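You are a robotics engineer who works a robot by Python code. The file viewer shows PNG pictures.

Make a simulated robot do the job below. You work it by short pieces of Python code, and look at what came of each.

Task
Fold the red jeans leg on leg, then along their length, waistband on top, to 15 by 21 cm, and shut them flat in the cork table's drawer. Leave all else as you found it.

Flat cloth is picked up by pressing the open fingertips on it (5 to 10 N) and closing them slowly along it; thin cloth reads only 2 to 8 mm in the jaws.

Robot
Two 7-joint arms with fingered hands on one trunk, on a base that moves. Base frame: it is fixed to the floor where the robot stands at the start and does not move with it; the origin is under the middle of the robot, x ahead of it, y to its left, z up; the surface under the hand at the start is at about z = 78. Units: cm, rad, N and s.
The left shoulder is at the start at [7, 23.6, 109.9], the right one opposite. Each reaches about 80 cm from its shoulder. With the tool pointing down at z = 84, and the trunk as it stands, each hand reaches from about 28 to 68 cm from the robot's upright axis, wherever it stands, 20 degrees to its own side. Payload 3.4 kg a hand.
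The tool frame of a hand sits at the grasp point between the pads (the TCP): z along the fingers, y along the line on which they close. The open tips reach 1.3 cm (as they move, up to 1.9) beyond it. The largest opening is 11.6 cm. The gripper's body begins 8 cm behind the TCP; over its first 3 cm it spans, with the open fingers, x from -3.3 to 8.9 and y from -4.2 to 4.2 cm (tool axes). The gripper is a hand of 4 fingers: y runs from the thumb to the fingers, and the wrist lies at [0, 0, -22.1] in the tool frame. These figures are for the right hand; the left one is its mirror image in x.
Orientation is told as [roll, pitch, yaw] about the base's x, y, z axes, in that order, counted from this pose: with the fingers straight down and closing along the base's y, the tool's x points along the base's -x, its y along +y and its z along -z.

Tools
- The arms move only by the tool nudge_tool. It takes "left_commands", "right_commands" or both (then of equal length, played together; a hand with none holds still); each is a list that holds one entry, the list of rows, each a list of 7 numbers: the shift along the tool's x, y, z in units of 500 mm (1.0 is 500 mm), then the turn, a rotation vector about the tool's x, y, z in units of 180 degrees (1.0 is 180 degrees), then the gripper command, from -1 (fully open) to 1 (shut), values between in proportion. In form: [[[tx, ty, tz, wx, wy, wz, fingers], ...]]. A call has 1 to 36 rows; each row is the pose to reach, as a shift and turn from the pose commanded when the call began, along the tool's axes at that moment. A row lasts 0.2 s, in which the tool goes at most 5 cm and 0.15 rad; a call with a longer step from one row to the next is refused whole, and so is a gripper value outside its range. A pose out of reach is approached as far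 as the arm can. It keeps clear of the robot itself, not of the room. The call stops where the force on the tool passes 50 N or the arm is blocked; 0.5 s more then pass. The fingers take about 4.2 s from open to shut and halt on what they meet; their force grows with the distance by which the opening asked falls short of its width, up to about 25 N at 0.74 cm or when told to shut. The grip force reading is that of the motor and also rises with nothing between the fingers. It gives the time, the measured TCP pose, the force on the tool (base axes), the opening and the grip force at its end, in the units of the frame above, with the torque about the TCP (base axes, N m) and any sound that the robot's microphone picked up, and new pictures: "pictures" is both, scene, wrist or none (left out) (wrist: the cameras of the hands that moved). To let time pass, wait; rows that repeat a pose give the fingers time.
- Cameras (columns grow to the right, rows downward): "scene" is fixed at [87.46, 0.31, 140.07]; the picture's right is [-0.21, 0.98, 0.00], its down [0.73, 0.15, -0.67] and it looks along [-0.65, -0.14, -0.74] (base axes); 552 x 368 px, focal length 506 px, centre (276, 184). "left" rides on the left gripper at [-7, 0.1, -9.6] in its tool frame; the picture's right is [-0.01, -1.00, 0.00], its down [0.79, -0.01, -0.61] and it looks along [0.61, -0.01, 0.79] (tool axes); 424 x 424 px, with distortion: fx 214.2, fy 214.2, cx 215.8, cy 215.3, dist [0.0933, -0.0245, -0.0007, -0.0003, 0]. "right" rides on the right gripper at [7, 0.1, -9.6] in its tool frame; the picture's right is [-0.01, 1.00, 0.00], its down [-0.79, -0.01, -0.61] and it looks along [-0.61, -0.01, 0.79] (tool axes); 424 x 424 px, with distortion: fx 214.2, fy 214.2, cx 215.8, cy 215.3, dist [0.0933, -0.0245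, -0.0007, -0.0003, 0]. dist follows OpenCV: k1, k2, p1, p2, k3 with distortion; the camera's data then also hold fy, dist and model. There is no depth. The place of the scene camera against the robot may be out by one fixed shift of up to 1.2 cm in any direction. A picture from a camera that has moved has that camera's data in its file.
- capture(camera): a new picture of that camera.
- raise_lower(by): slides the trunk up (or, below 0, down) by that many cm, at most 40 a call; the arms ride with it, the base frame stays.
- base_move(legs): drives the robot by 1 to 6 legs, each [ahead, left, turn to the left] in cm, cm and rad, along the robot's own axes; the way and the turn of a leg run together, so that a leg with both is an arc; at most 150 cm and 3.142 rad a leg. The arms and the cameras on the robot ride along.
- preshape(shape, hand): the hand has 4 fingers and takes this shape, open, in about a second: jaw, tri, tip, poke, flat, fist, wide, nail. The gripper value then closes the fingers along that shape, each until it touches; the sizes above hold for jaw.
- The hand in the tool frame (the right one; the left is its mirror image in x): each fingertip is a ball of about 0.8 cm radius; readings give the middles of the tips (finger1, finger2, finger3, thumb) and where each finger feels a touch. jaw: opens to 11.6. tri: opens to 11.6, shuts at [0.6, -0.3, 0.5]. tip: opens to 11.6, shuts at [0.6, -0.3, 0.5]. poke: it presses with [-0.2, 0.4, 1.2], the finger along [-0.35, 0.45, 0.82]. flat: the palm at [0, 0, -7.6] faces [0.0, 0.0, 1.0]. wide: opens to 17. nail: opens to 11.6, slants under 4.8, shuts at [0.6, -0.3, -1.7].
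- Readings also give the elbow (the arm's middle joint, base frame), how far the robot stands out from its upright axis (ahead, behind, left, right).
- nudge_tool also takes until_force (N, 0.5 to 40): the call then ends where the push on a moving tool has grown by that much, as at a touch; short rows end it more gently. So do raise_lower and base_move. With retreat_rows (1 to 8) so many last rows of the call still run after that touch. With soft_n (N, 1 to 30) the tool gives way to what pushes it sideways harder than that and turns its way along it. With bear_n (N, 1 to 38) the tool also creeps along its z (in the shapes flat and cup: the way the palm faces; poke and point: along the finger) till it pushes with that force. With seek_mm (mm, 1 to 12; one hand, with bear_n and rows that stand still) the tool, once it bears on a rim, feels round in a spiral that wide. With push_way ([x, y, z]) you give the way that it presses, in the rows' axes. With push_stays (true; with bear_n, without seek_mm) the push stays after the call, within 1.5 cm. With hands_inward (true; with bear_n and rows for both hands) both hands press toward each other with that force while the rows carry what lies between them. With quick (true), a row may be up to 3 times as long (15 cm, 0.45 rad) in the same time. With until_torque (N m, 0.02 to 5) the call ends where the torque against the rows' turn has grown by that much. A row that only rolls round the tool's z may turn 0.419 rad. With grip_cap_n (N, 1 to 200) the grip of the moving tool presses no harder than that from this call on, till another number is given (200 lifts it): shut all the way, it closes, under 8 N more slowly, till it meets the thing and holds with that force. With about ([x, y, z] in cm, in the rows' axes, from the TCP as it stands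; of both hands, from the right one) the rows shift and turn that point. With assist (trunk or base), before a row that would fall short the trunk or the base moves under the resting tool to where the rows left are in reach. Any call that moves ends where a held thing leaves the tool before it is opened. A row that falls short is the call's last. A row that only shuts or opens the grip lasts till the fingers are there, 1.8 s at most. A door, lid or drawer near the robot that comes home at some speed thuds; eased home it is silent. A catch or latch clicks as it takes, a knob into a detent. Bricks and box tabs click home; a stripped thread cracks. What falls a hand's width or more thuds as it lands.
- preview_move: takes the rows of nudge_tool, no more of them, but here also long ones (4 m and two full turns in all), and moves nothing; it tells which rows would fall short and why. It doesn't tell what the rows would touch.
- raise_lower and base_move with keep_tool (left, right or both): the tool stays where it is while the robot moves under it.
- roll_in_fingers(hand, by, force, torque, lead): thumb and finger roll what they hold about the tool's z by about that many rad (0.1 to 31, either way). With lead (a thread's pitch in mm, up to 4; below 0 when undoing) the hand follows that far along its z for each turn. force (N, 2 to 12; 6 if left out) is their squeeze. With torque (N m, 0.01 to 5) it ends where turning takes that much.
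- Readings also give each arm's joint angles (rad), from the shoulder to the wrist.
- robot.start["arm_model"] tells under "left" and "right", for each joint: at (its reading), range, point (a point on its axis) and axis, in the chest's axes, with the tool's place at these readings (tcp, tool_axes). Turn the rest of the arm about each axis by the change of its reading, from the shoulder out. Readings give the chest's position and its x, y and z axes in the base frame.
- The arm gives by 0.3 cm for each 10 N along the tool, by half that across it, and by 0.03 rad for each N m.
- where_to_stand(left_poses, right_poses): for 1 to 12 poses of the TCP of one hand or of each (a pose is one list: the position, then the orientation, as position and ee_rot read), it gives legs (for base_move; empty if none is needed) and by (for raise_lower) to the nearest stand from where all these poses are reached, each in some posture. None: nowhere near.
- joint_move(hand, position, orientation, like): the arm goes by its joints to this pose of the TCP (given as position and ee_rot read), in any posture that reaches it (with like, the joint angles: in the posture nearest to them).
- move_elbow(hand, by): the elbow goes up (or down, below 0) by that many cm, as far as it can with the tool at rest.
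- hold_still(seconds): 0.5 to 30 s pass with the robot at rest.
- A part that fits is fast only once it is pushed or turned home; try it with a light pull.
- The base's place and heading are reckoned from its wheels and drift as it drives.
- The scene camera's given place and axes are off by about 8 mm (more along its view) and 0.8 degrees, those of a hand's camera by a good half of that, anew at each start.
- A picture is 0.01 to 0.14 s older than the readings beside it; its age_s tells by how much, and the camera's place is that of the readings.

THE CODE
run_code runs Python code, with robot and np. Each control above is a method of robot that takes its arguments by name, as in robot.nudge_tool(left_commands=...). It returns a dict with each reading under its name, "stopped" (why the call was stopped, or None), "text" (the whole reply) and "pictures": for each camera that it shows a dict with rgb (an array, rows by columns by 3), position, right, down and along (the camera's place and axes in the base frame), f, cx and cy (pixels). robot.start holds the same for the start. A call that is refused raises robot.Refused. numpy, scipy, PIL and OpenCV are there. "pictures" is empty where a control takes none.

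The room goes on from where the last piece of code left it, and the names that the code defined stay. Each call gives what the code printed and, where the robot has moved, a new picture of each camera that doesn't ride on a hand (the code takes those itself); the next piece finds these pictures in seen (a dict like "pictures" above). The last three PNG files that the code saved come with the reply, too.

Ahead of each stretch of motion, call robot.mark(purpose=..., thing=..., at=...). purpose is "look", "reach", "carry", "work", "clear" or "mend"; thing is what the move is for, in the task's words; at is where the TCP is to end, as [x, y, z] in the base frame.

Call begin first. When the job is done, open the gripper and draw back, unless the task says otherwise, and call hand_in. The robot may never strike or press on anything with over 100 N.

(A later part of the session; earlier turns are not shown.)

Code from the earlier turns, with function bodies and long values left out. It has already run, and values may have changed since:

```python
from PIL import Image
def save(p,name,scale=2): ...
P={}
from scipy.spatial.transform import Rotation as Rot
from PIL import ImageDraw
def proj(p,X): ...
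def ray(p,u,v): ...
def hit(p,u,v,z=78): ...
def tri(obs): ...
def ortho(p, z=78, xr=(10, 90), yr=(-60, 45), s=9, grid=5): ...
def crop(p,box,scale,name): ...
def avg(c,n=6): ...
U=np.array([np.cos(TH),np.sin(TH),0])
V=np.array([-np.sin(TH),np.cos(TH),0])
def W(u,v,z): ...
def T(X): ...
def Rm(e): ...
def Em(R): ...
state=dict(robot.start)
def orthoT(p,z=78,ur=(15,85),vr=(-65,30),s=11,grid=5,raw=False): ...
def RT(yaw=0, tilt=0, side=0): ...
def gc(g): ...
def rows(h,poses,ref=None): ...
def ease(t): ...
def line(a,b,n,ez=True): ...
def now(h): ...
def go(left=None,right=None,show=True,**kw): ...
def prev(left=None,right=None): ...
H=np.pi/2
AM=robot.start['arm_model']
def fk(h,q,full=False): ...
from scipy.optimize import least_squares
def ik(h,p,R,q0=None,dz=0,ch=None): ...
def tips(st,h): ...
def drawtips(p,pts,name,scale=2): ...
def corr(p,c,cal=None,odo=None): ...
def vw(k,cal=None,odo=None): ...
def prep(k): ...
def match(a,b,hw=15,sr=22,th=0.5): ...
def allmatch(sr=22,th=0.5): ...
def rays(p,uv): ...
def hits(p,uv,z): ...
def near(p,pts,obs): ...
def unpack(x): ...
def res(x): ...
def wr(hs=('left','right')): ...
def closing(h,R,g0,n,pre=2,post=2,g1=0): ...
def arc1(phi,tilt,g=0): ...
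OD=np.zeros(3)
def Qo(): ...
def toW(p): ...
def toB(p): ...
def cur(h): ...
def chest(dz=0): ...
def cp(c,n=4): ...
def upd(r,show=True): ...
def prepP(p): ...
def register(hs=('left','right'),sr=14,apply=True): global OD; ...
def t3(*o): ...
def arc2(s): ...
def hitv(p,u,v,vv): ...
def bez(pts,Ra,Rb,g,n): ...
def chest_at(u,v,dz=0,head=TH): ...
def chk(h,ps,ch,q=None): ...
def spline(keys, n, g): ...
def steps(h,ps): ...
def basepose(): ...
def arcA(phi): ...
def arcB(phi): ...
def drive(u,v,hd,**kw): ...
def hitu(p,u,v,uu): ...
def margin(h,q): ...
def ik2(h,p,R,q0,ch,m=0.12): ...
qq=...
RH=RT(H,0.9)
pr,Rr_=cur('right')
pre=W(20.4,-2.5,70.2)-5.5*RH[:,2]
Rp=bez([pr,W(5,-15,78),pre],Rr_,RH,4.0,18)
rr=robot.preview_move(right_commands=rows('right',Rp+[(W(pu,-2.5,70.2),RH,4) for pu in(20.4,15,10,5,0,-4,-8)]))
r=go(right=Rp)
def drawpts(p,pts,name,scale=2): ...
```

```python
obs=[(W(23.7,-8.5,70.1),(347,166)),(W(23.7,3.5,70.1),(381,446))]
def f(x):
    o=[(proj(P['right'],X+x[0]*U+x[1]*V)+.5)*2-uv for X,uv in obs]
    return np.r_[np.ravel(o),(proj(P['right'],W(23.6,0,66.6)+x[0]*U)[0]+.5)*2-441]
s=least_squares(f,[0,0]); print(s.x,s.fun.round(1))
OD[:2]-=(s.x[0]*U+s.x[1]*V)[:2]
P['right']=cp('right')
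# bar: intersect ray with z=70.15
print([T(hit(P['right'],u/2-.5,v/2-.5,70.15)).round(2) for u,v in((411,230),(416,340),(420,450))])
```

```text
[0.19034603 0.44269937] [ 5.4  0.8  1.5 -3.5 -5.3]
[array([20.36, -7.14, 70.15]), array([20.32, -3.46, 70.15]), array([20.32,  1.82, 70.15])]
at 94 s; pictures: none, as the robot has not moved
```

```python
BAR=W(20.3,-2.5,70.2)
pg=BAR+0.25*RH[:,2]
r=go(right=line(now('right'),(pg,RH,3.6),6),until_force=8)
if not r['stopped']:
    r=go(right=[(pg,RH,g) for g in(2.8,2,1.2,0.5,0,0)],grip_cap_n=200)
print(r.get('right_touch'),r['right_fingertips'])
wr(['right'])
```

```text
t 97.0 stopped: None
  left T [-6.43 23.78 84.95] rot [-0.88, 0.129, 0.532] F [-2.9, -3.7, -1.7] gap 3.32 gf 0.1
  right T [20.52 -2.45 70.09] rot [-0.901, -0.002, 1.888] F [0.0, -1.5, 1.0] gap 3.56 gf 0.1
t 99.4 stopped: None
  left T [-6.37 23.77 84.93] rot [-0.88, 0.131, 0.532] F [-2.6, -4.4, -1.6] gap 3.32 gf 0.1
  right T [20.66 -2.52 69.73] rot [-0.901, -0.003, 1.88] F [5.0, 0.3, -1.0] gap 0.56 gf 11.0
None [[1.93, 0.55, 0.29], [-1.91, 0.5, 0.34], [-1.97, -0.18, 0.1], [1.73, -0.4, -0.01]]
at 99 s; pictures: scene, right.png
```

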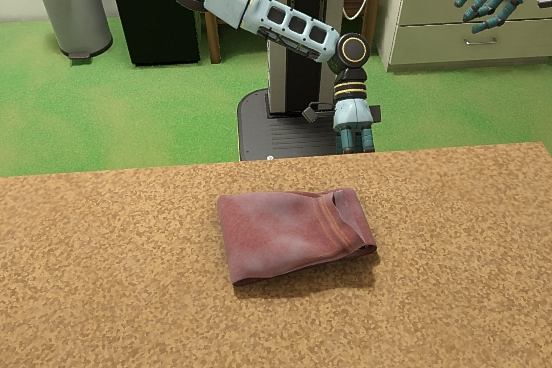

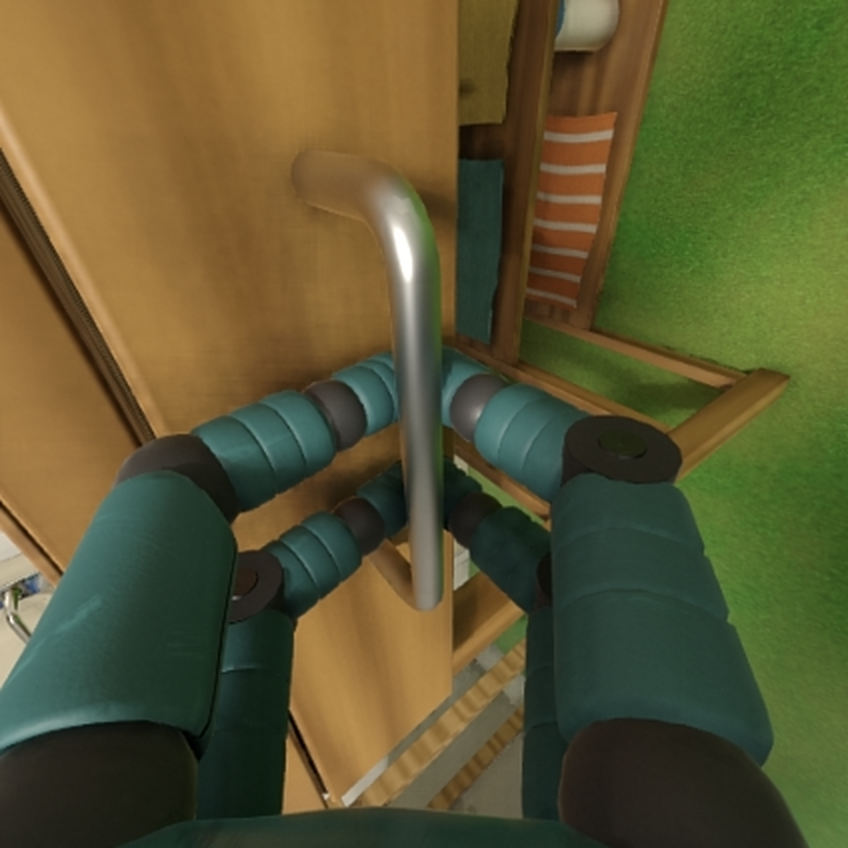

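```python
robot.mark(purpose='work',thing="cork table's drawer, pull open",at=toB(W(-6,-2.5,69.8)))
pr,Rr_=cur('right')
r=go(right=line((pr,Rr_,0),(pr-18*U,Rr_,0),18),soft_n=8)
print(r['text'][r['text'].find('right_position'):][:900])
wr()
```

```text
t 100.2 stopped: stopped in row 2 (right hand): the held thing left the tool; the commanded pose is now the measured one
  left T [-6.46 23.79 84.97] rot [-0.88, 0.129, 0.532] F [-3.0, -4.1, -0.8] gap 3.32 gf 0.0
  right T [20.5  -2.53 69.68] rot [-0.901, -0.002, 1.88] F [1.5, -1.0, 0.7] gap 0.32 gf 25.0
right_position: [21.19, 4.18, 69.68]
right_ee_rot: [-0.901, -0.002, 1.88]
right_contact_force: [1.5, -1.0, 0.7]
right_moment: [0.12, 0.18, 0.18]
right_finger_gap: 0.32
right_finger_force: 25.0
right_shape: jaw
right_fingertips: [[1.93, 0.55, 0.29], [-1.82, 0.46, 0.34], [-1.97, -0.18, 0.1], [1.82, -0.25, 0.07]]
right_joint angles: [1.592, 0.19, -1.951, 1.504, -2.51, 1.141, 1.728]
right_elbow: [3.0, -29.7, 94.5]
right joints allow a turn about the tool's z of: [1.571, -5.061]
trunk travel left (down, up): [-45.7, 48.3]
robot x, y, heading: [-37.81, -15.55, 0.321]
stands out: [64.0, 26.0, 57.0, 33.0]
chest position: [-37.66, -15.48, 95.0]
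chest axes: [[0.9492, 0.3148, -0.003], [-0.3148, 0.9492, -0.0015], [0.0024, 0.0024, 1.0]]
stopped in row 2 (right hand): the held thing left the tool; the commanded pose is now the measured one
at 100 s; pictures: scene, left.png, right.png
```

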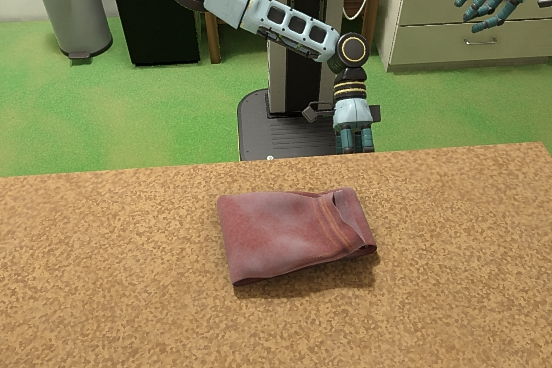

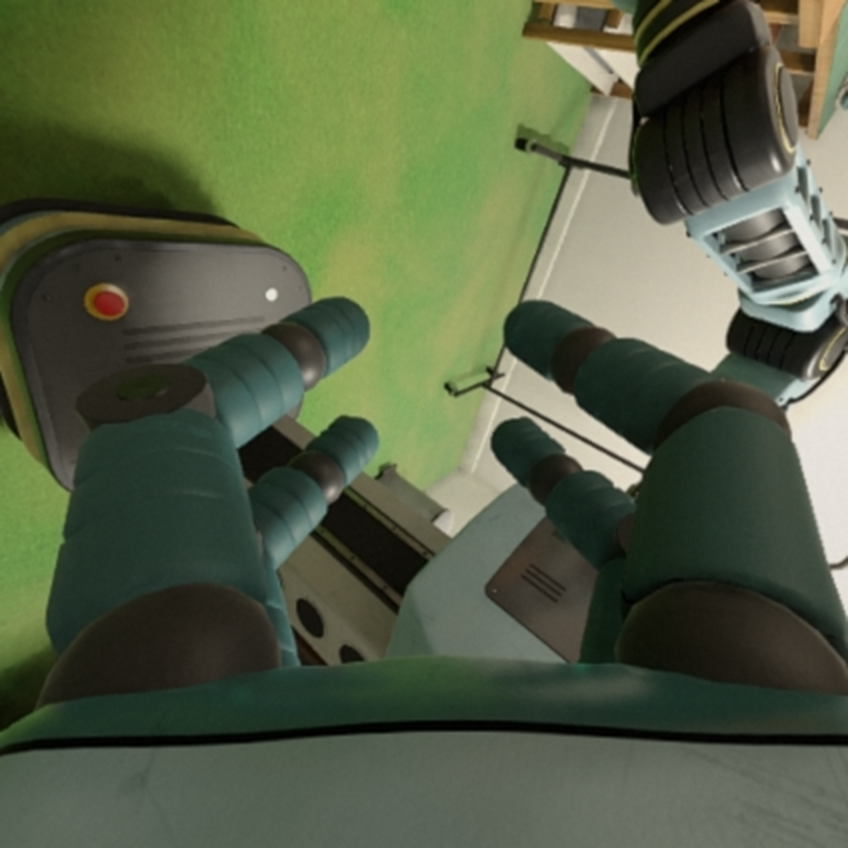

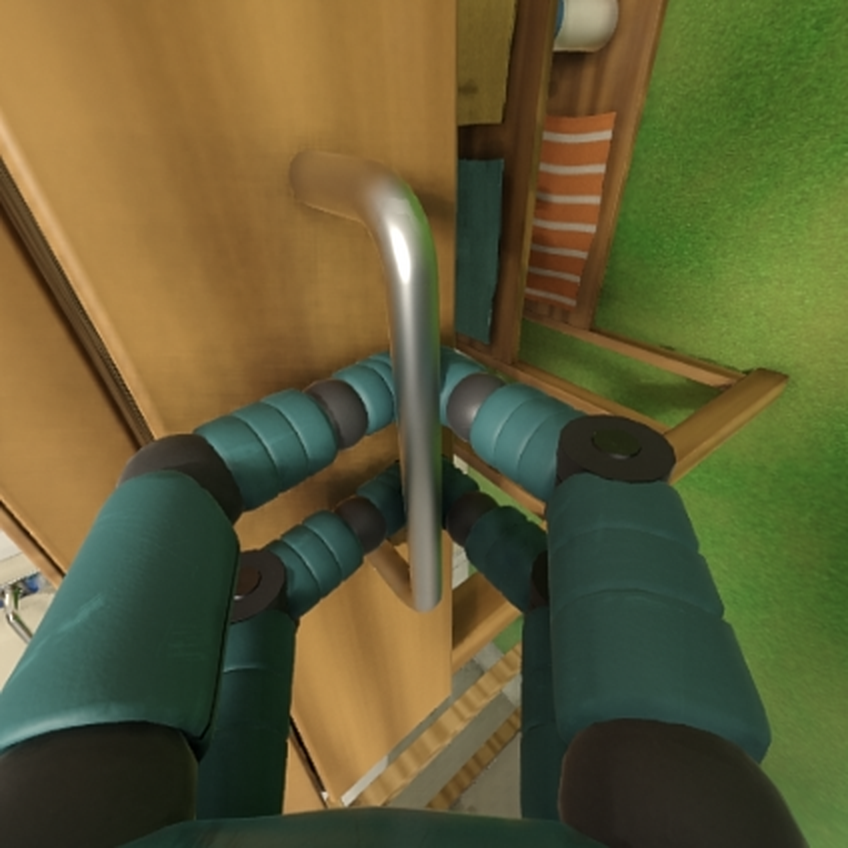

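```python
pr,Rr_=cur('right')
r=go(right=line((pr,Rr_,0),(pr-18*U,Rr_,0),18),soft_n=8)
wr()
```

```text
t 104.3 stopped: None
  left T [-6.35 23.76 84.91] rot [-0.88, 0.131, 0.532] F [-2.7, -3.8, -1.2] gap 3.32 gf 0.1
  right T [ 2.93 -2.69 69.68] rot [-0.901, 0.0, 1.876] F [9.5, -2.8, 0.4] gap 0.24 gf 25.2
at 104 s; pictures: scene, left.png, right.png
```

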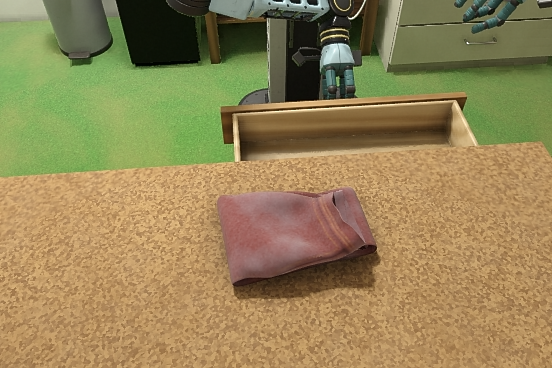

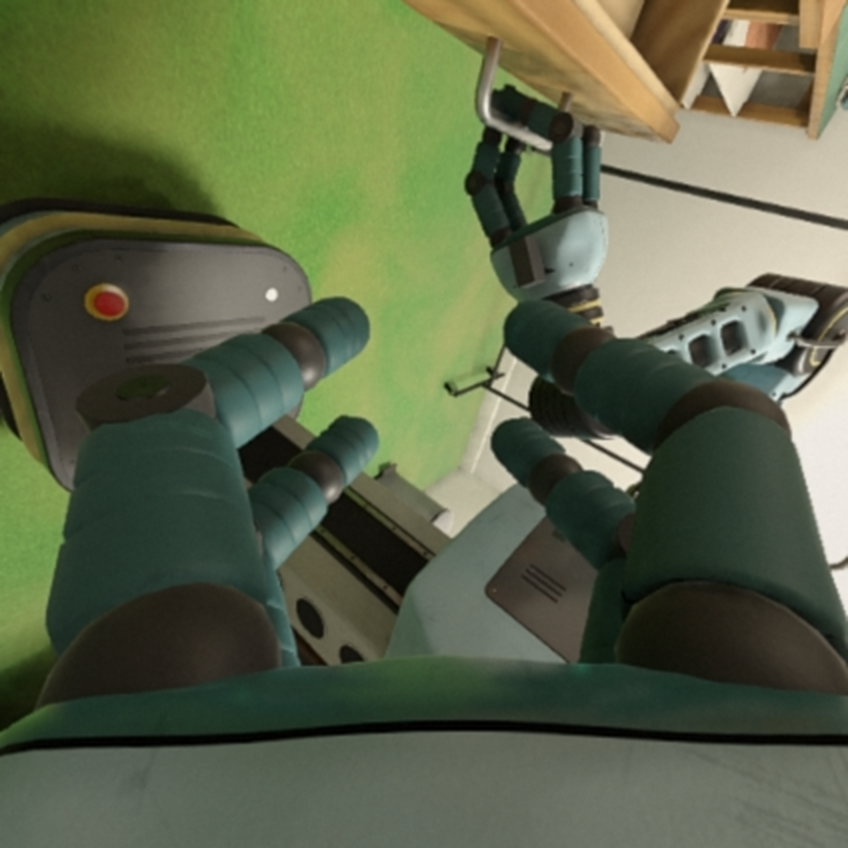

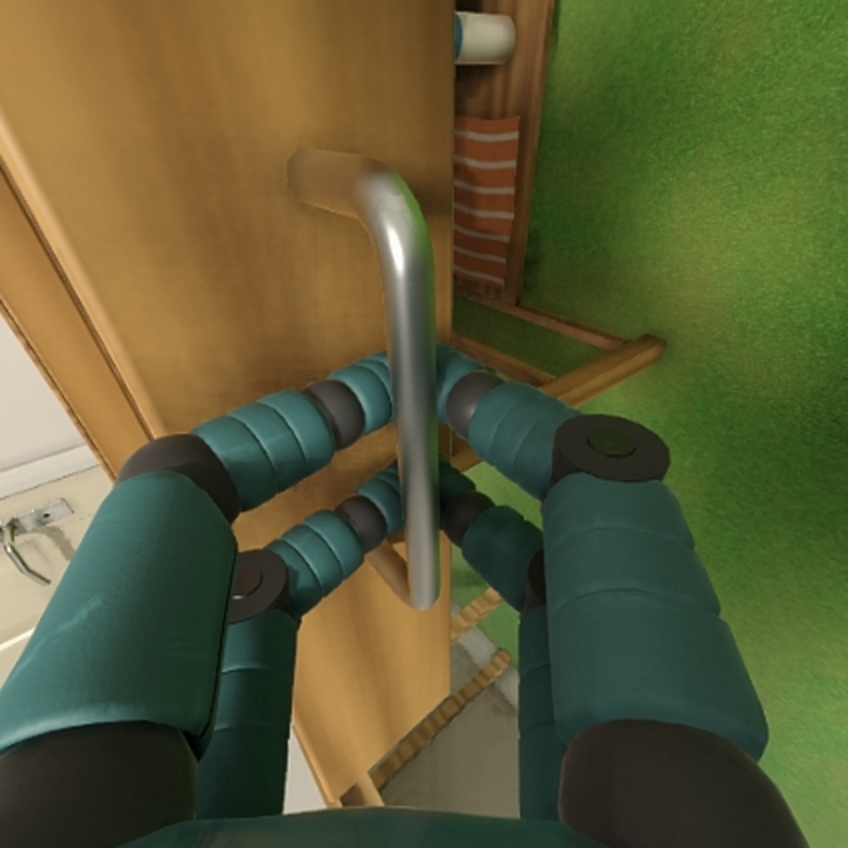

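```python
pr,Rr_=cur('right')
r=go(right=line((pr,Rr_,0),(pr-8.6*U,Rr_,0),12,ez=False),until_force=14)
print(r['right_joint angles'])
P['scene']=cp('scene');crop(P['scene'],(200,60,500,180),4,'b.png')
wr(['left'])
```

```text
t 108.4 stopped: None
  left T [-6.37 23.74 84.93] rot [-0.878, 0.131, 0.532] F [-2.6, -4.1, -2.1] gap 3.32 gf 0.0
  right T [-5.71 -2.77 69.66] rot [-0.902, 0.0, 1.878] F [10.0, -4.4, 0.7] gap 0.24 gf 25.3
[1.723, 0.009, -2.07, 2.295, -2.428, 1.768, 2.41]
at 108 s; pictures: scene, b.png, left.png
```

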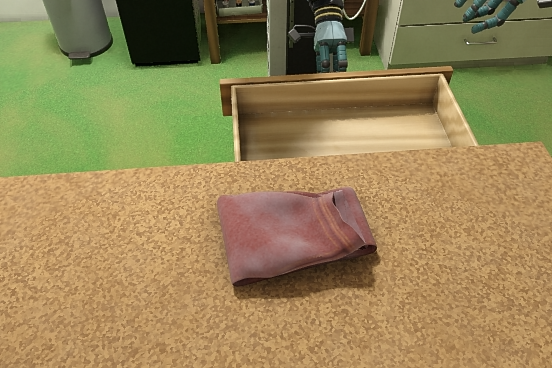

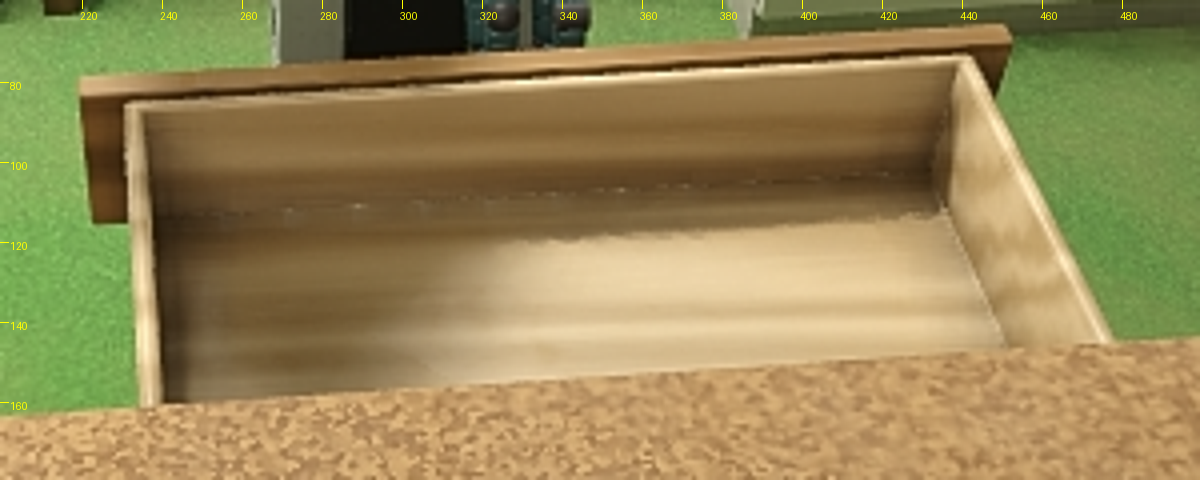

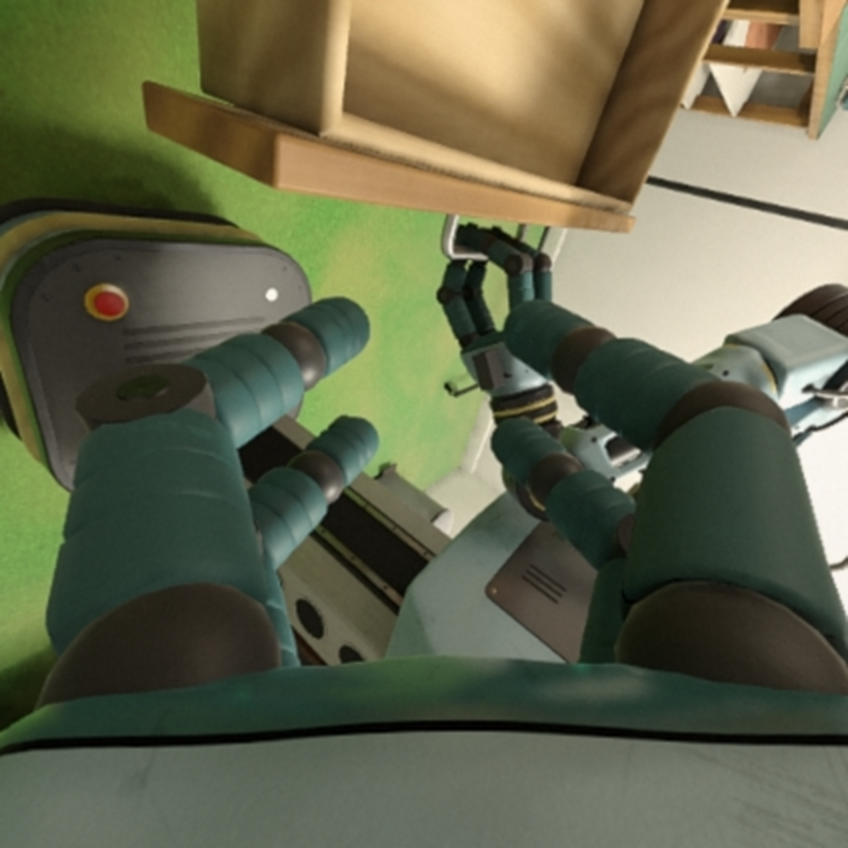

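```python
S=P['scene'];L=P['left']
print('front top L',t3((S,450.5,66),(L,138,94)))
print('front top R',t3((S,219.5,78.5),(L,314,115)))
print('inner top L',t3((S,438.5,76),(L,170.5,55.5)))
print('inner top R',t3((S,235.5,87),(L,313,100)))
print('inner floor R',t3((S,238,113.5),(L,287.5,92)))
for z in(67,67.5,68): print(z,'floor L',T(hit(S,432,102.5,z)).round(1),T(hit(S,450,145,z)).round(1),'R',T(hit(S,238,113.5,z)).round(1))
# column front from two earlier scene pictures
print('column foot',[T(hit(S,300,112,z)).round(0) for z in(15,20,25,30)],basepose())
print(state['stands out'])
```

```text
front top L (array([-3.5, 21.7, 74.7]), array([0.01, 0.01]))
front top R (array([ -2.8, -27.1,  74.9]), array([0.26, 0.26]))
inner top L (array([-0.7, 18.5, 74.3]), array([0.15, 0.15]))
inner top R (array([ -0.2, -23.9,  74.2]), array([0.46, 0.46]))
inner floor R (array([  0.1, -23.8,  67.8]), array([0.21, 0.21]))
67 floor L [-1.1 18.8 67. ] [12.3 18.6 67. ] R [ -1.1 -23.9  67. ]
67.5 floor L [-0.5 18.5 67.5] [12.7 18.3 67.5] R [ -0.5 -23.9  67.5]
68 floor L [ 0.1 18.2 68. ] [13.2 18.1 68. ] R [  0.1 -23.9  68. ]
column foot [array([-60.,  -2.,  15.]), array([-54.,  -3.,  20.]), array([-49.,  -3.,  25.]), array([-43.,  -4.,  30.])] (array([-41.7,  -3.1]), np.float64(0.008))
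[44.0, 26.0, 57.0, 30.0]
at 108 s; pictures: none, as the robot has not moved
```

```python
def RP(yaw,lean):  # lean about the tool's own x; negative = fingers point toward -v
    return Rot.from_rotvec([0,0,yaw]).as_matrix()@RT(0,0,lean)
chA=chest_at(-11,-22,-3); chB=chest_at(-41.5,-14,-3)
q0=[1.5,0.8,-1.45,1.6,-1.4,1.3,-0.6]
chk('left',[(W(39,-9,94),RP(.14,-.2)),(W(39,-9,80),RP(.14,-.22)),(W(39.4,-11.5,80),RP(.14,-.6)),(W(40,-17,91),RP(.14,-.3)),(W(41.5,-25,98),RP(.14,0))],chA,q0)
chk('left',[(W(11,-17,98),RP(.14,0)),(W(10,-17,84),RP(0.05,-.1)),(W(10,-8,80),RP(0.05,-.4)),(W(10,-4,69.5),RP(0.05,-.65)),(W(10,3,70.5),RP(0.05,-.65))],chB,q0)
pr,Rr_=cur('right');pl,Rl=cur('left')
p1=pr+0.4*U
Rp=line((pr,Rr_,0),(p1,Rr_,3.2),6)+spline([(0,p1,Rr_),(0.25,p1-2.6*RH[:,2],RT(H,0.85)),(0.55,W(-8.5,-10,77),RT(H,0.55)),(1,W(-5,-32,82),RT(H,0.2))],16,3.2)
Lp=line((pl,Rl,3.4),(W(8.3,10,83),RP(.14,-.22),7.1),22)
print(steps('left',Lp),steps('right',Rp))
rr=robot.preview_move(left_commands=rows('left',Lp),right_commands=rows('right',Rp)); print(rr['text'][:500])
```

```text
left [39. -9. 94.] [ 1.68  0.72 -1.46  1.63 -1.37  1.58 -0.49] 0.0 [ 18.  17. 110.]
  left [39. -9. 80.] [ 1.45  0.75 -1.58  1.67 -1.55  1.3  -0.53] 0.0 [ 18.  18. 104.]
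  left [ 39. -12.  80.] [ 1.28  0.88 -1.46  1.69 -1.37  1.01 -0.75] 0.0 [ 15.  21. 102.]
  left [ 40. -17.  91.] [ 1.63  0.55 -1.5   1.56 -1.39  1.41 -0.42] 0.0 [ 21.  14. 109.]
  left [ 42. -25.  98.] [ 1.83 -0.04 -1.54  0.91 -1.37  1.75 -0.47] 0.0 [ 22.  -2. 114.]
  left [ 11. -17.  98.] [ 1.82 -0.04 -1.52  0.91 -1.39  1.76 -0.47] 0.0 [ -8.   6. 114.]
  left [ 10. -17.  84.] [ 1.58  0.14 -1.61  1.21 -1.51  1.45 -0.45] 0.0 [ -7.  11. 107.]
  left [10. -8. 80.] [ 1.4   0.61 -1.54  1.54 -1.47  1.17 -0.65] 0.0 [-11.  23. 103.]
  left [10. -4. 70.] [ 1.07  0.72 -1.46  1.39 -1.3   0.91 -1.12] 0.0 [-15.  26.  96.]
  left [10.  3. 70.] [ 1.05  0.86 -1.41  1.38 -1.21  1.   -1.27] 0.0 [-17.  29.  97.]
(np.float64(1.19), 0.04) (np.float64(3.62), 0.097)
right hand would fall short: row 14, 15, 16, 17, 18, 19, 20, 21, 22 (row 14: joint 4 at its end (1 is at the shoulder); short by 1.2 cm and 0.035 rad; another posture of the arm reaches the last pose; with assist the robot looks for a place from which the rows are in reach)
left fingertips at the last pose, as now bent (base frame): [[6.4, 15.2, 82.0], [2.9, 13.5, 82.0], [5.1, 9.2, 83.1], [8.4, 10.8, 83.1]]
right fingertips at the last pose, as now bent (base frame): [[5.8, -33.6, 81.6], [4.7, -
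at 108 s; pictures: scene
```

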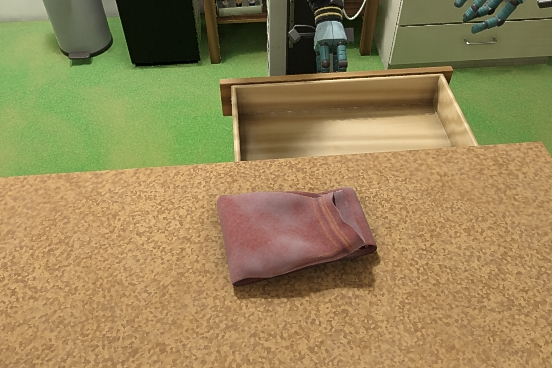

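```python
Rp=line((pr,Rr_,0),(p1,Rr_,3.2),6)+spline([(0,p1,Rr_),(0.2,p1-2.5*RH[:,2],RT(H,0.82)),(0.45,W(-6.5,-5,78),RT(H,0.45)),(1,W(1,-32,83),RT(H,0.1))],18,3.2)
Lp=line((pl,Rl,3.4),(W(8.3,10,83),RP(.14,-.22),7.1),24)
print(steps('left',Lp),steps('right',Rp))
rr=robot.preview_move(left_commands=rows('left',Lp),right_commands=rows('right',Rp)); print(rr['text'][:300])
if 'every row is in reach' in rr['text']:
    robot.mark(purpose='clear',thing="cork table's drawer handle",at=toB(W(1,-32,83)))
    r=go(left=Lp,right=Rp)
    wr()
```

```text
(np.float64(1.09), 0.037) (np.float64(3.72), 0.123)
every row is in reach
left fingertips at the last pose, as now bent (base frame): [[6.4, 15.2, 82.0], [2.9, 13.5, 82.0], [5.1, 9.2, 83.1], [8.4, 10.8, 83.1]]
right fingertips at the last pose, as now bent (base frame): [[11.5, -31.7, 82.6], [10.4, -28.1, 82.6], [10.9, -27.9, 82.9], [12.3, -31.4, 83.
t 116.1 stopped: None
  left T [ 8.24  9.86 83.12] rot [-0.218, 0.002, 0.459] F [-0.2, -0.7, -0.5] gap 7.12 gf 0.0
  right T [  0.66 -31.83  83.09] rot [-0.105, -0.005, 1.888] F [-0.2, 0.1, -0.1] gap 3.12 gf 0.0
at 116 s; pictures: scene, left.png, right.png
```

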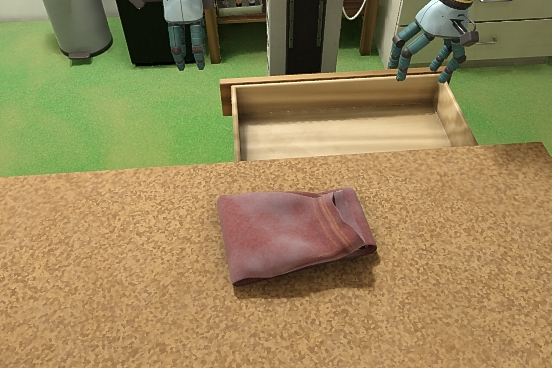

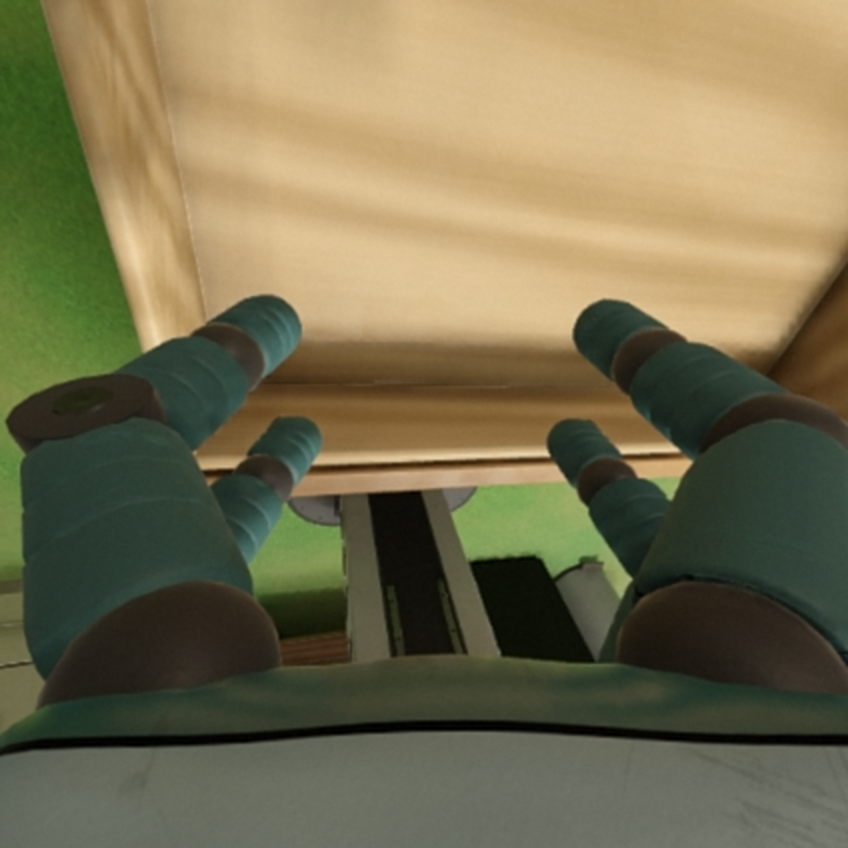

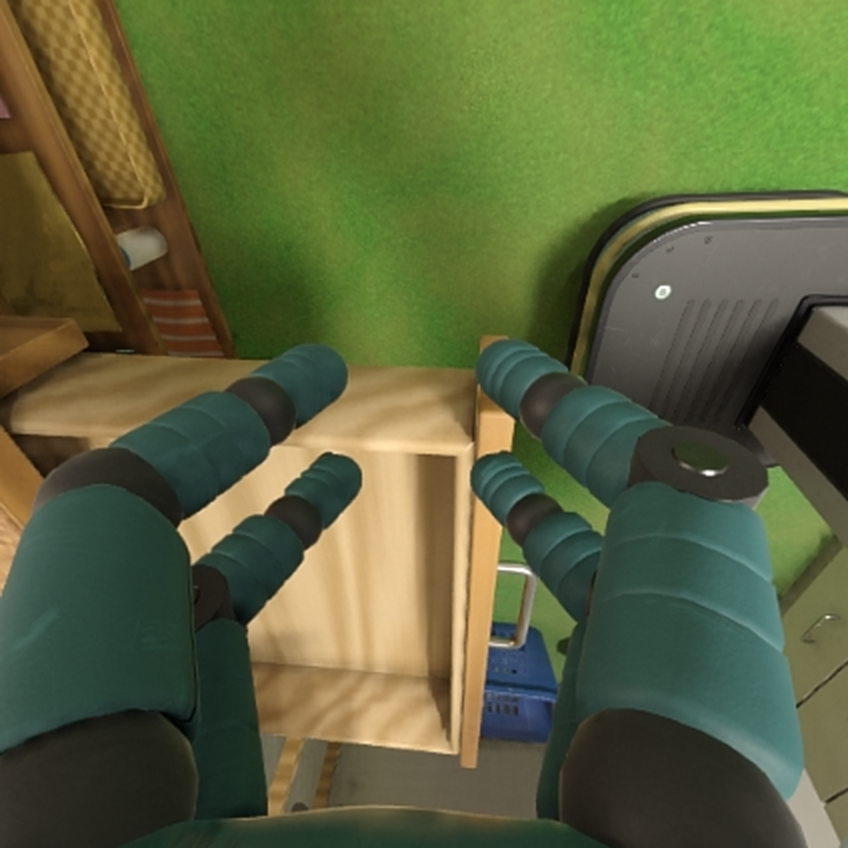

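```python
P['scene']=cp('scene'); P6=dict(P)
cf=t3((P['right'],400,170),(P['scene'],271,111)); print('column foot',cf,basepose())
print('floor corner L',t3((P['right'],223,339),(P['scene'],432,102.5)))
if cf[0][0]-basepose()[0][0]<-4:
    robot.mark(purpose='reach',thing='folded red jeans',at=toB(W(39,-9,80.5)))
    r=upd(robot.raise_lower(by=12))
    r=drive(-11,-22,0)
    register(sr=20); print(OD,basepose())
    wr()
```

```text
column foot (array([-42.4, -13.1,  32.9]), array([1.27, 1.27])) (array([-41.7,  -3.1]), np.float64(0.008))
floor corner L (array([ 0.2, 18.2, 67.9]), array([0.18, 0.18]))
at 116 s; pictures: none, as the robot has not moved
```

```python
crop(P['right'],(270,80,424,290),5,'a.png'); crop(P['left'],(130,225,270,340),7,'b.png')
# column front face: vertical edges seen from two cameras, intersected in plan view
def planray(p,u,v):
    d=ray(p,u,v); return T(p['position'])[:2],T(d)[:2]
def plan(a,b):
    (p,d),(q,e)=a,b; t=np.linalg.solve(np.c_[d,-e],q-p); return (p+t[0]*d).round(1)
crop(P['scene'],(250,0,360,90),8,'c.png')
```

```text
at 116 s; pictures: a.png, b.png, c.png
```

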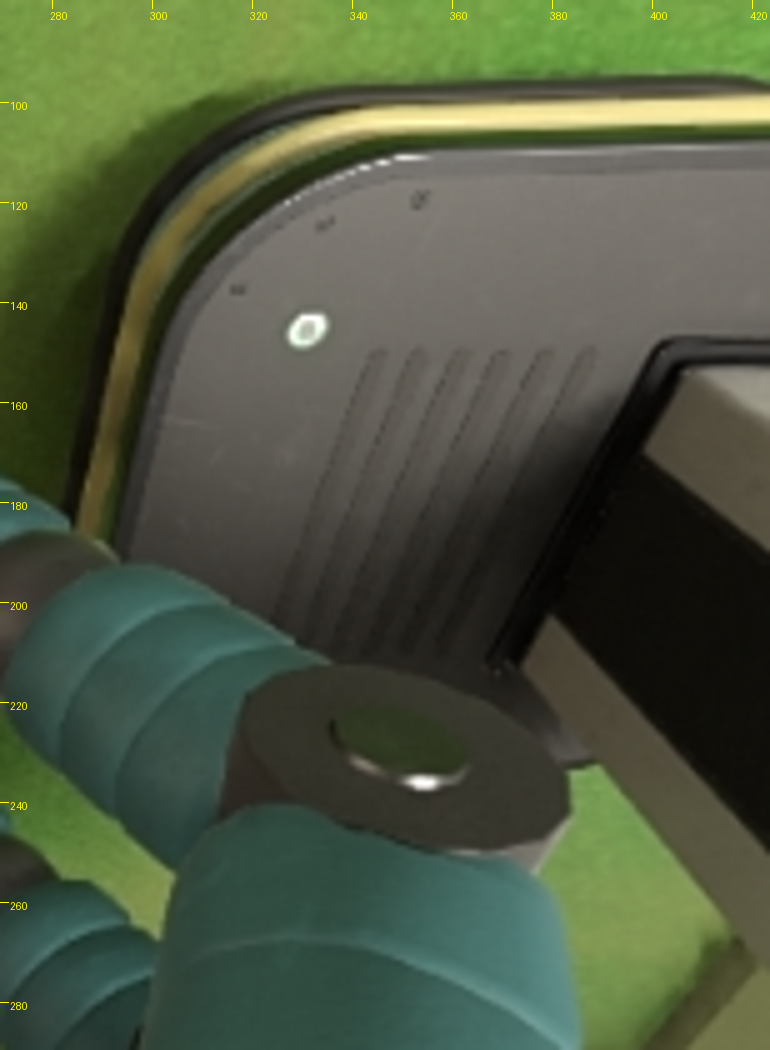

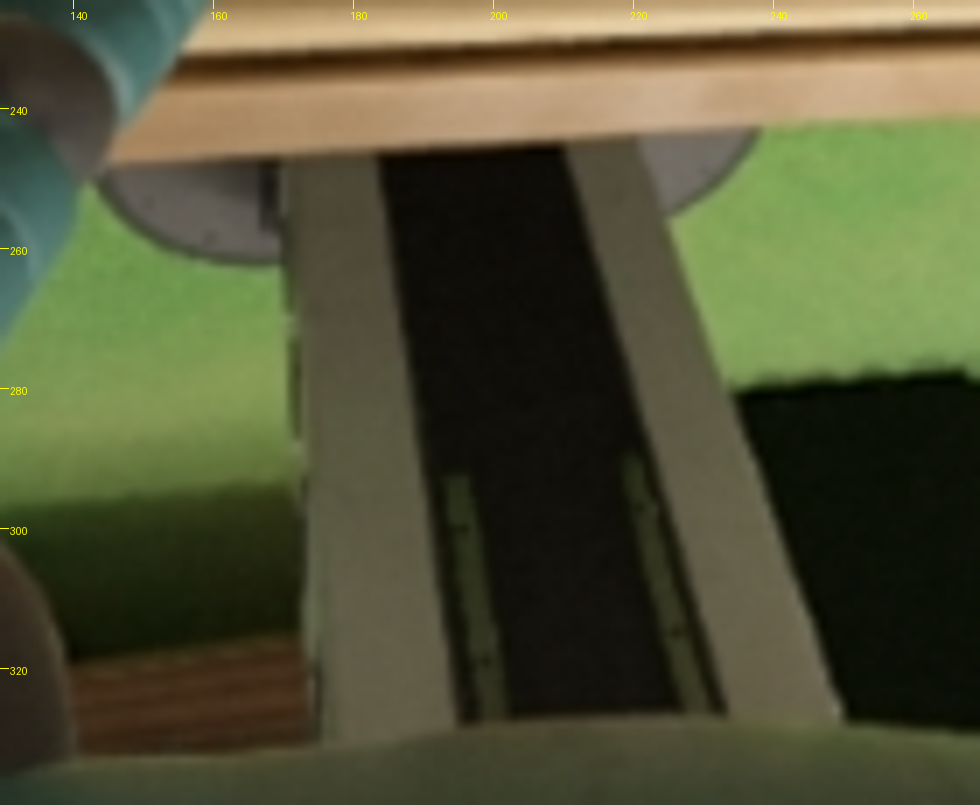

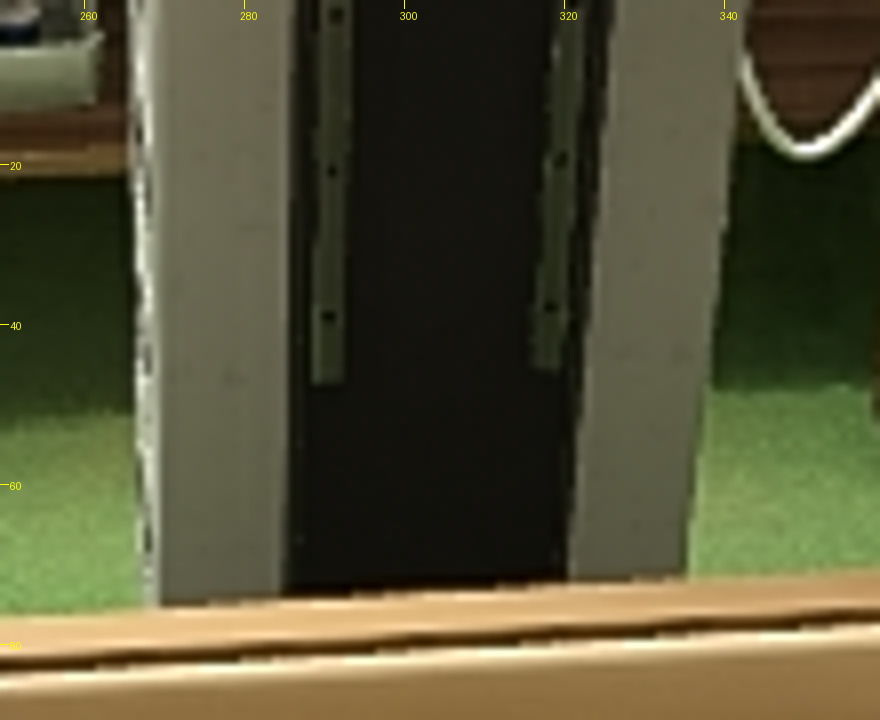

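```python
S,L,R_=P['scene'],P['left'],P['right']
print('black R edge',plan(planray(S,285,50),planray(R_,410,180)),plan(planray(L,221,280),planray(R_,410,180)))
print('black L edge',plan(planray(S,322,50),planray(R_,400,225)),plan(planray(L,188,280),planray(R_,400,225)))
print(basepose())
# chest lower front in P1 (base at u=7.5): ray through the lower front edge
for uu in(15,18,21,24): print(uu-7.5,hitu(vw('S'),272,63,uu))
for uu in(10,13,16,19): print(uu-1.8,hitu(vw('S'),200,41,uu))
```

```text
black R edge [-47.5  -9. ] [-47.3  -9.1]
black L edge [-47.6   2.3] [-47.6   2.4]
(array([-41.7,  -3.1]), np.float64(0.008))
7.5 [ 15.  -17.7  91. ]
10.5 [ 18.  -17.9  93.2]
13.5 [ 21.  -18.1  95.3]
16.5 [ 24.  -18.4  97.5]
8.2 [ 10.  -29.   92.5]
11.2 [ 13.  -28.8  94.4]
14.2 [ 16.  -28.5  96.3]
17.2 [ 19.  -28.2  98.3]
at 116 s; pictures: none, as the robot has not moved
```

```python
robot.mark(purpose='reach',thing='folded red jeans',at=toB(W(39,-9,80.5)))
r=upd(robot.raise_lower(by=12))
r=drive(-11.5,-22,0)
register(sr=20); print(OD,basepose())
wr()
```

```text
t 118.2 stopped: None
  left T [ 8.28  9.88 95.01] rot [-0.218, 0.002, 0.459] F [-0.3, -1.1, -0.5] gap 7.12 gf 0.0
  right T [  0.69 -31.76  95.03] rot [-0.105, -0.005, 1.888] F [0.2, 0.0, -0.6] gap 3.12 gf 0.0
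t 120.9 stopped: None
  left T [37.74 -8.7  95.02] rot [-0.218, 0.002, 0.454] F [0.2, -1.4, -0.3] gap 7.12 gf 0.2
  right T [ 29.9  -50.32  95.03] rot [-0.096, -0.005, 1.885] F [-0.4, 0.1, -0.6] gap 3.12 gf 0.0
base (array([-12.9, -21.6]), np.float64(0.008))
left 48 matches
right 339 matches
shift [ 0.724 -0.536 -0.009] res 0.020057311838968417
[-0.15687536 -0.4519464  -0.02423573] (array([-12.4, -21.9]), np.float64(-0.001))
at 121 s; pictures: scene, left.png, right.png
```

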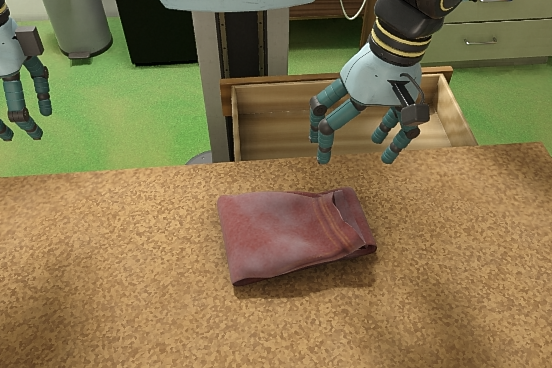

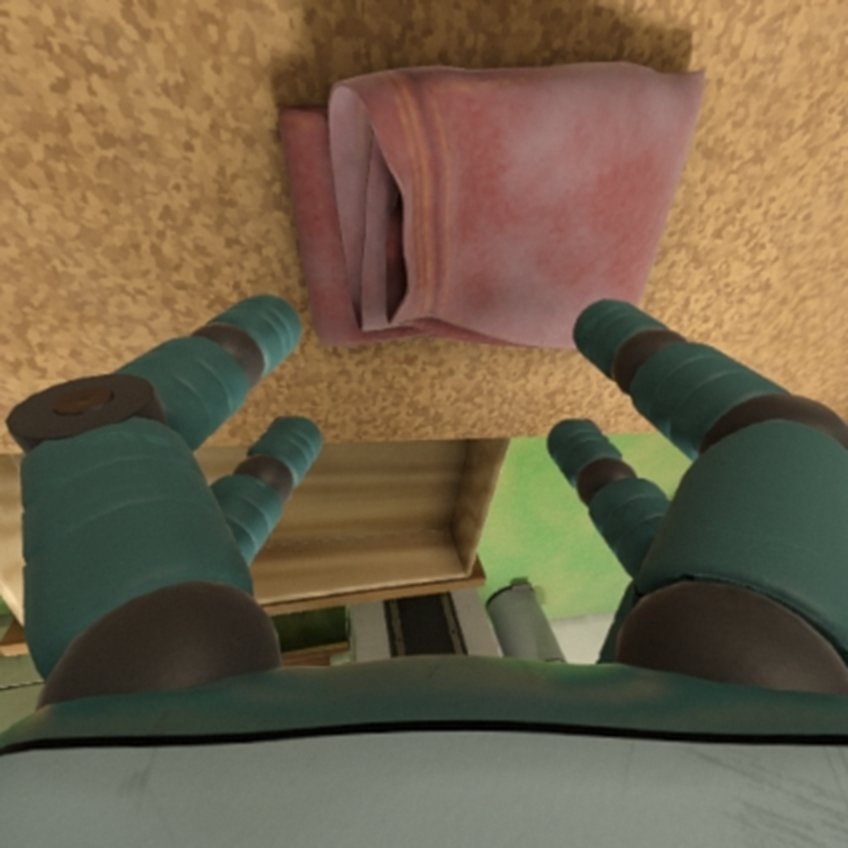

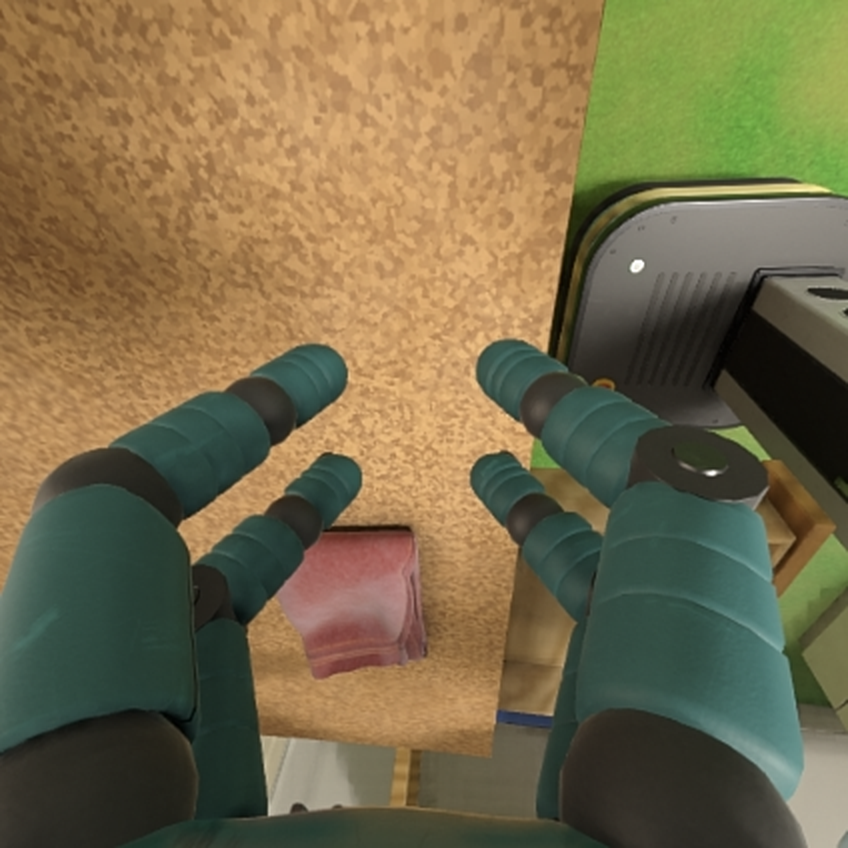

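```python
P['scene']=cp('scene'); S,L=P['scene'],P['left']
print('foldA far',t3((S,376,246),(L,139,54)),'foldA near',t3((S,353,189),(L,159,171)))
print('foldB far',t3((S,232,283),(L,352,35)))
print('waist outer near',t3((S,333,193),(L,196,160)),'mid',t3((S,344,222),(L,201,103)))
orthoT(L,z=80,ur=(28,52),vr=(-32,2),s=28).save('o1.png')
orthoT(L,z=82.5,ur=(28,52),vr=(-32,2),s=28).save('o2.png')
```

```text
foldA far (array([43.4, -5.2, 79.6]), array([0.11, 0.11])) foldA near (array([32.4, -6.5, 79.3]), array([0.02, 0.02]))
foldB far (array([ 47.6, -25.6,  79.5]), array([0.09, 0.09]))
waist outer near (array([ 35.3, -10.4,  82.2]), array([0.05, 0.05])) mid (array([ 41.1, -10. ,  83. ]), array([0.27, 0.27]))
at 121 s; pictures: o1.png, o2.png
```

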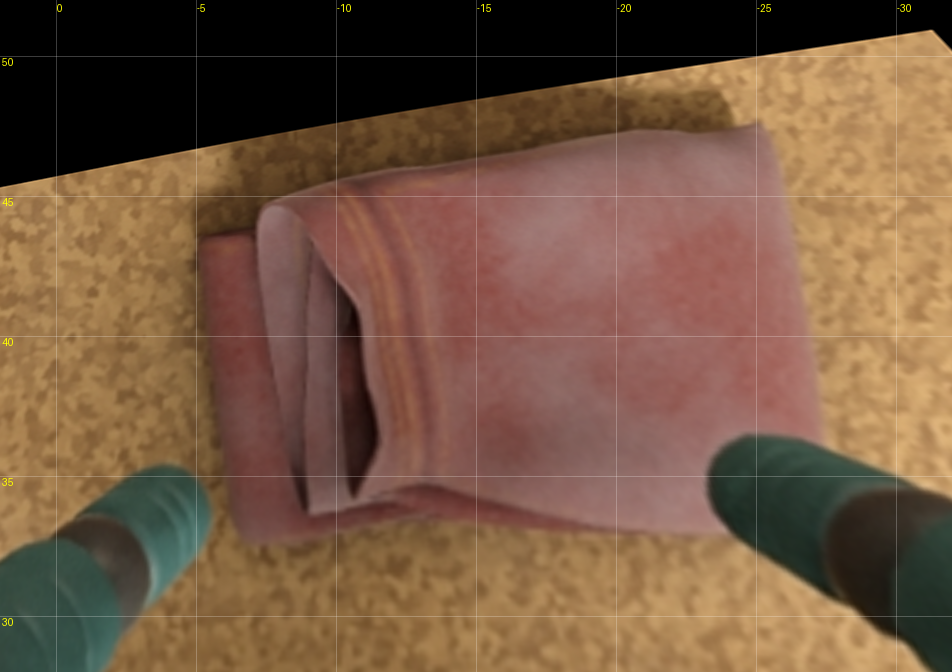

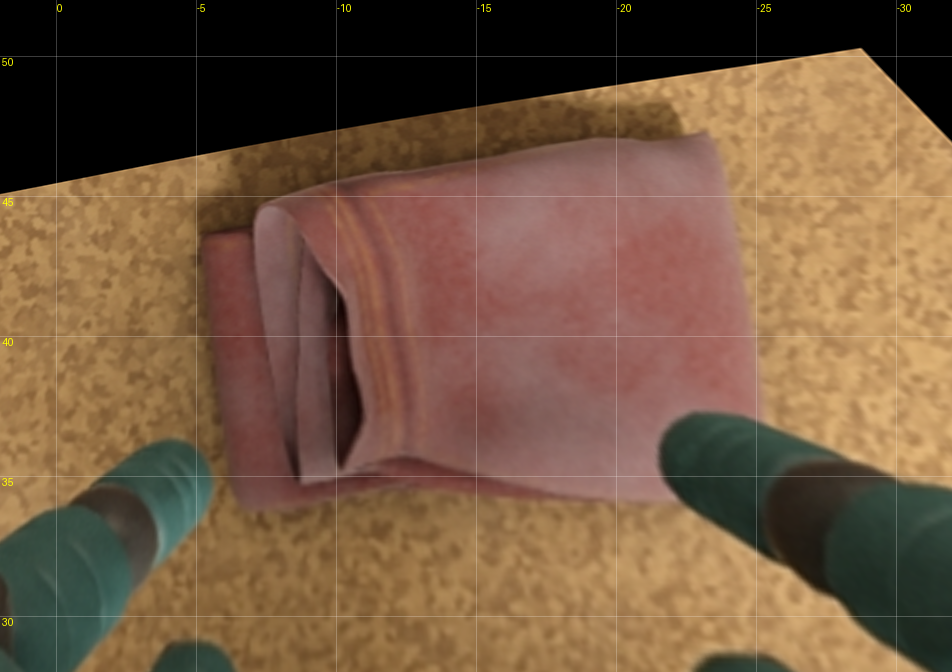

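```python
YA=0.13
pl,Rl=cur('left')
r=go(left=bez([pl,W(39.2,-8.8,88),W(39.2,-8.8,82.0)],Rl,RP(YA,-.21),7.4,8))
r=go(left=[now('left')]*9,bear_n=6)
print(r.get('left_touch'),r['left_fingertips'])
def wt(h='left'):
    p,R=cur(h); return np.array([T(p+R@np.array(t)) for t in state[h+'_fingertips']]).round(2)
print(wt())
wr(['left']);P['scene']=cp('scene');crop(P['scene'],(200,130,440,310),4,'b.png')
```

```text
t 123.1 stopped: None
  left T [39.14 -8.83 82.02] rot [-0.209, 0.002, 0.454] F [-0.1, -1.0, -0.5] gap 7.48 gf 0.0
  right T [ 30.05 -50.97  95.09] rot [-0.098, -0.005, 1.883] F [-0.1, 0.2, -0.1] gap 3.12 gf 0.0
t 125.2 stopped: None
  left T [39.18 -9.15 80.32] rot [-0.209, 0.0, 0.454] F [-1.2, -0.3, 4.0] gap 7.48 gf 0.0
  right T [ 30.02 -50.97  95.11] rot [-0.098, -0.005, 1.883] F [-0.3, 0.0, 0.0] gap 3.12 gf 0.0
[[-1.9, 4.93, 1.3], [1.85, 4.84, 1.24], None, None] [[-1.93, 4.55, 0.54], [1.88, 4.53, 0.56], [1.92, -4.51, 0.5], [-1.79, -4.43, 0.49]]
[[ 40.53  -4.59  78.85]
 [ 36.75  -5.11  78.83]
 [ 37.87 -13.87  80.77]
 [ 41.54 -13.31  80.76]]
at 125 s; pictures: scene, left.png, b.png
```

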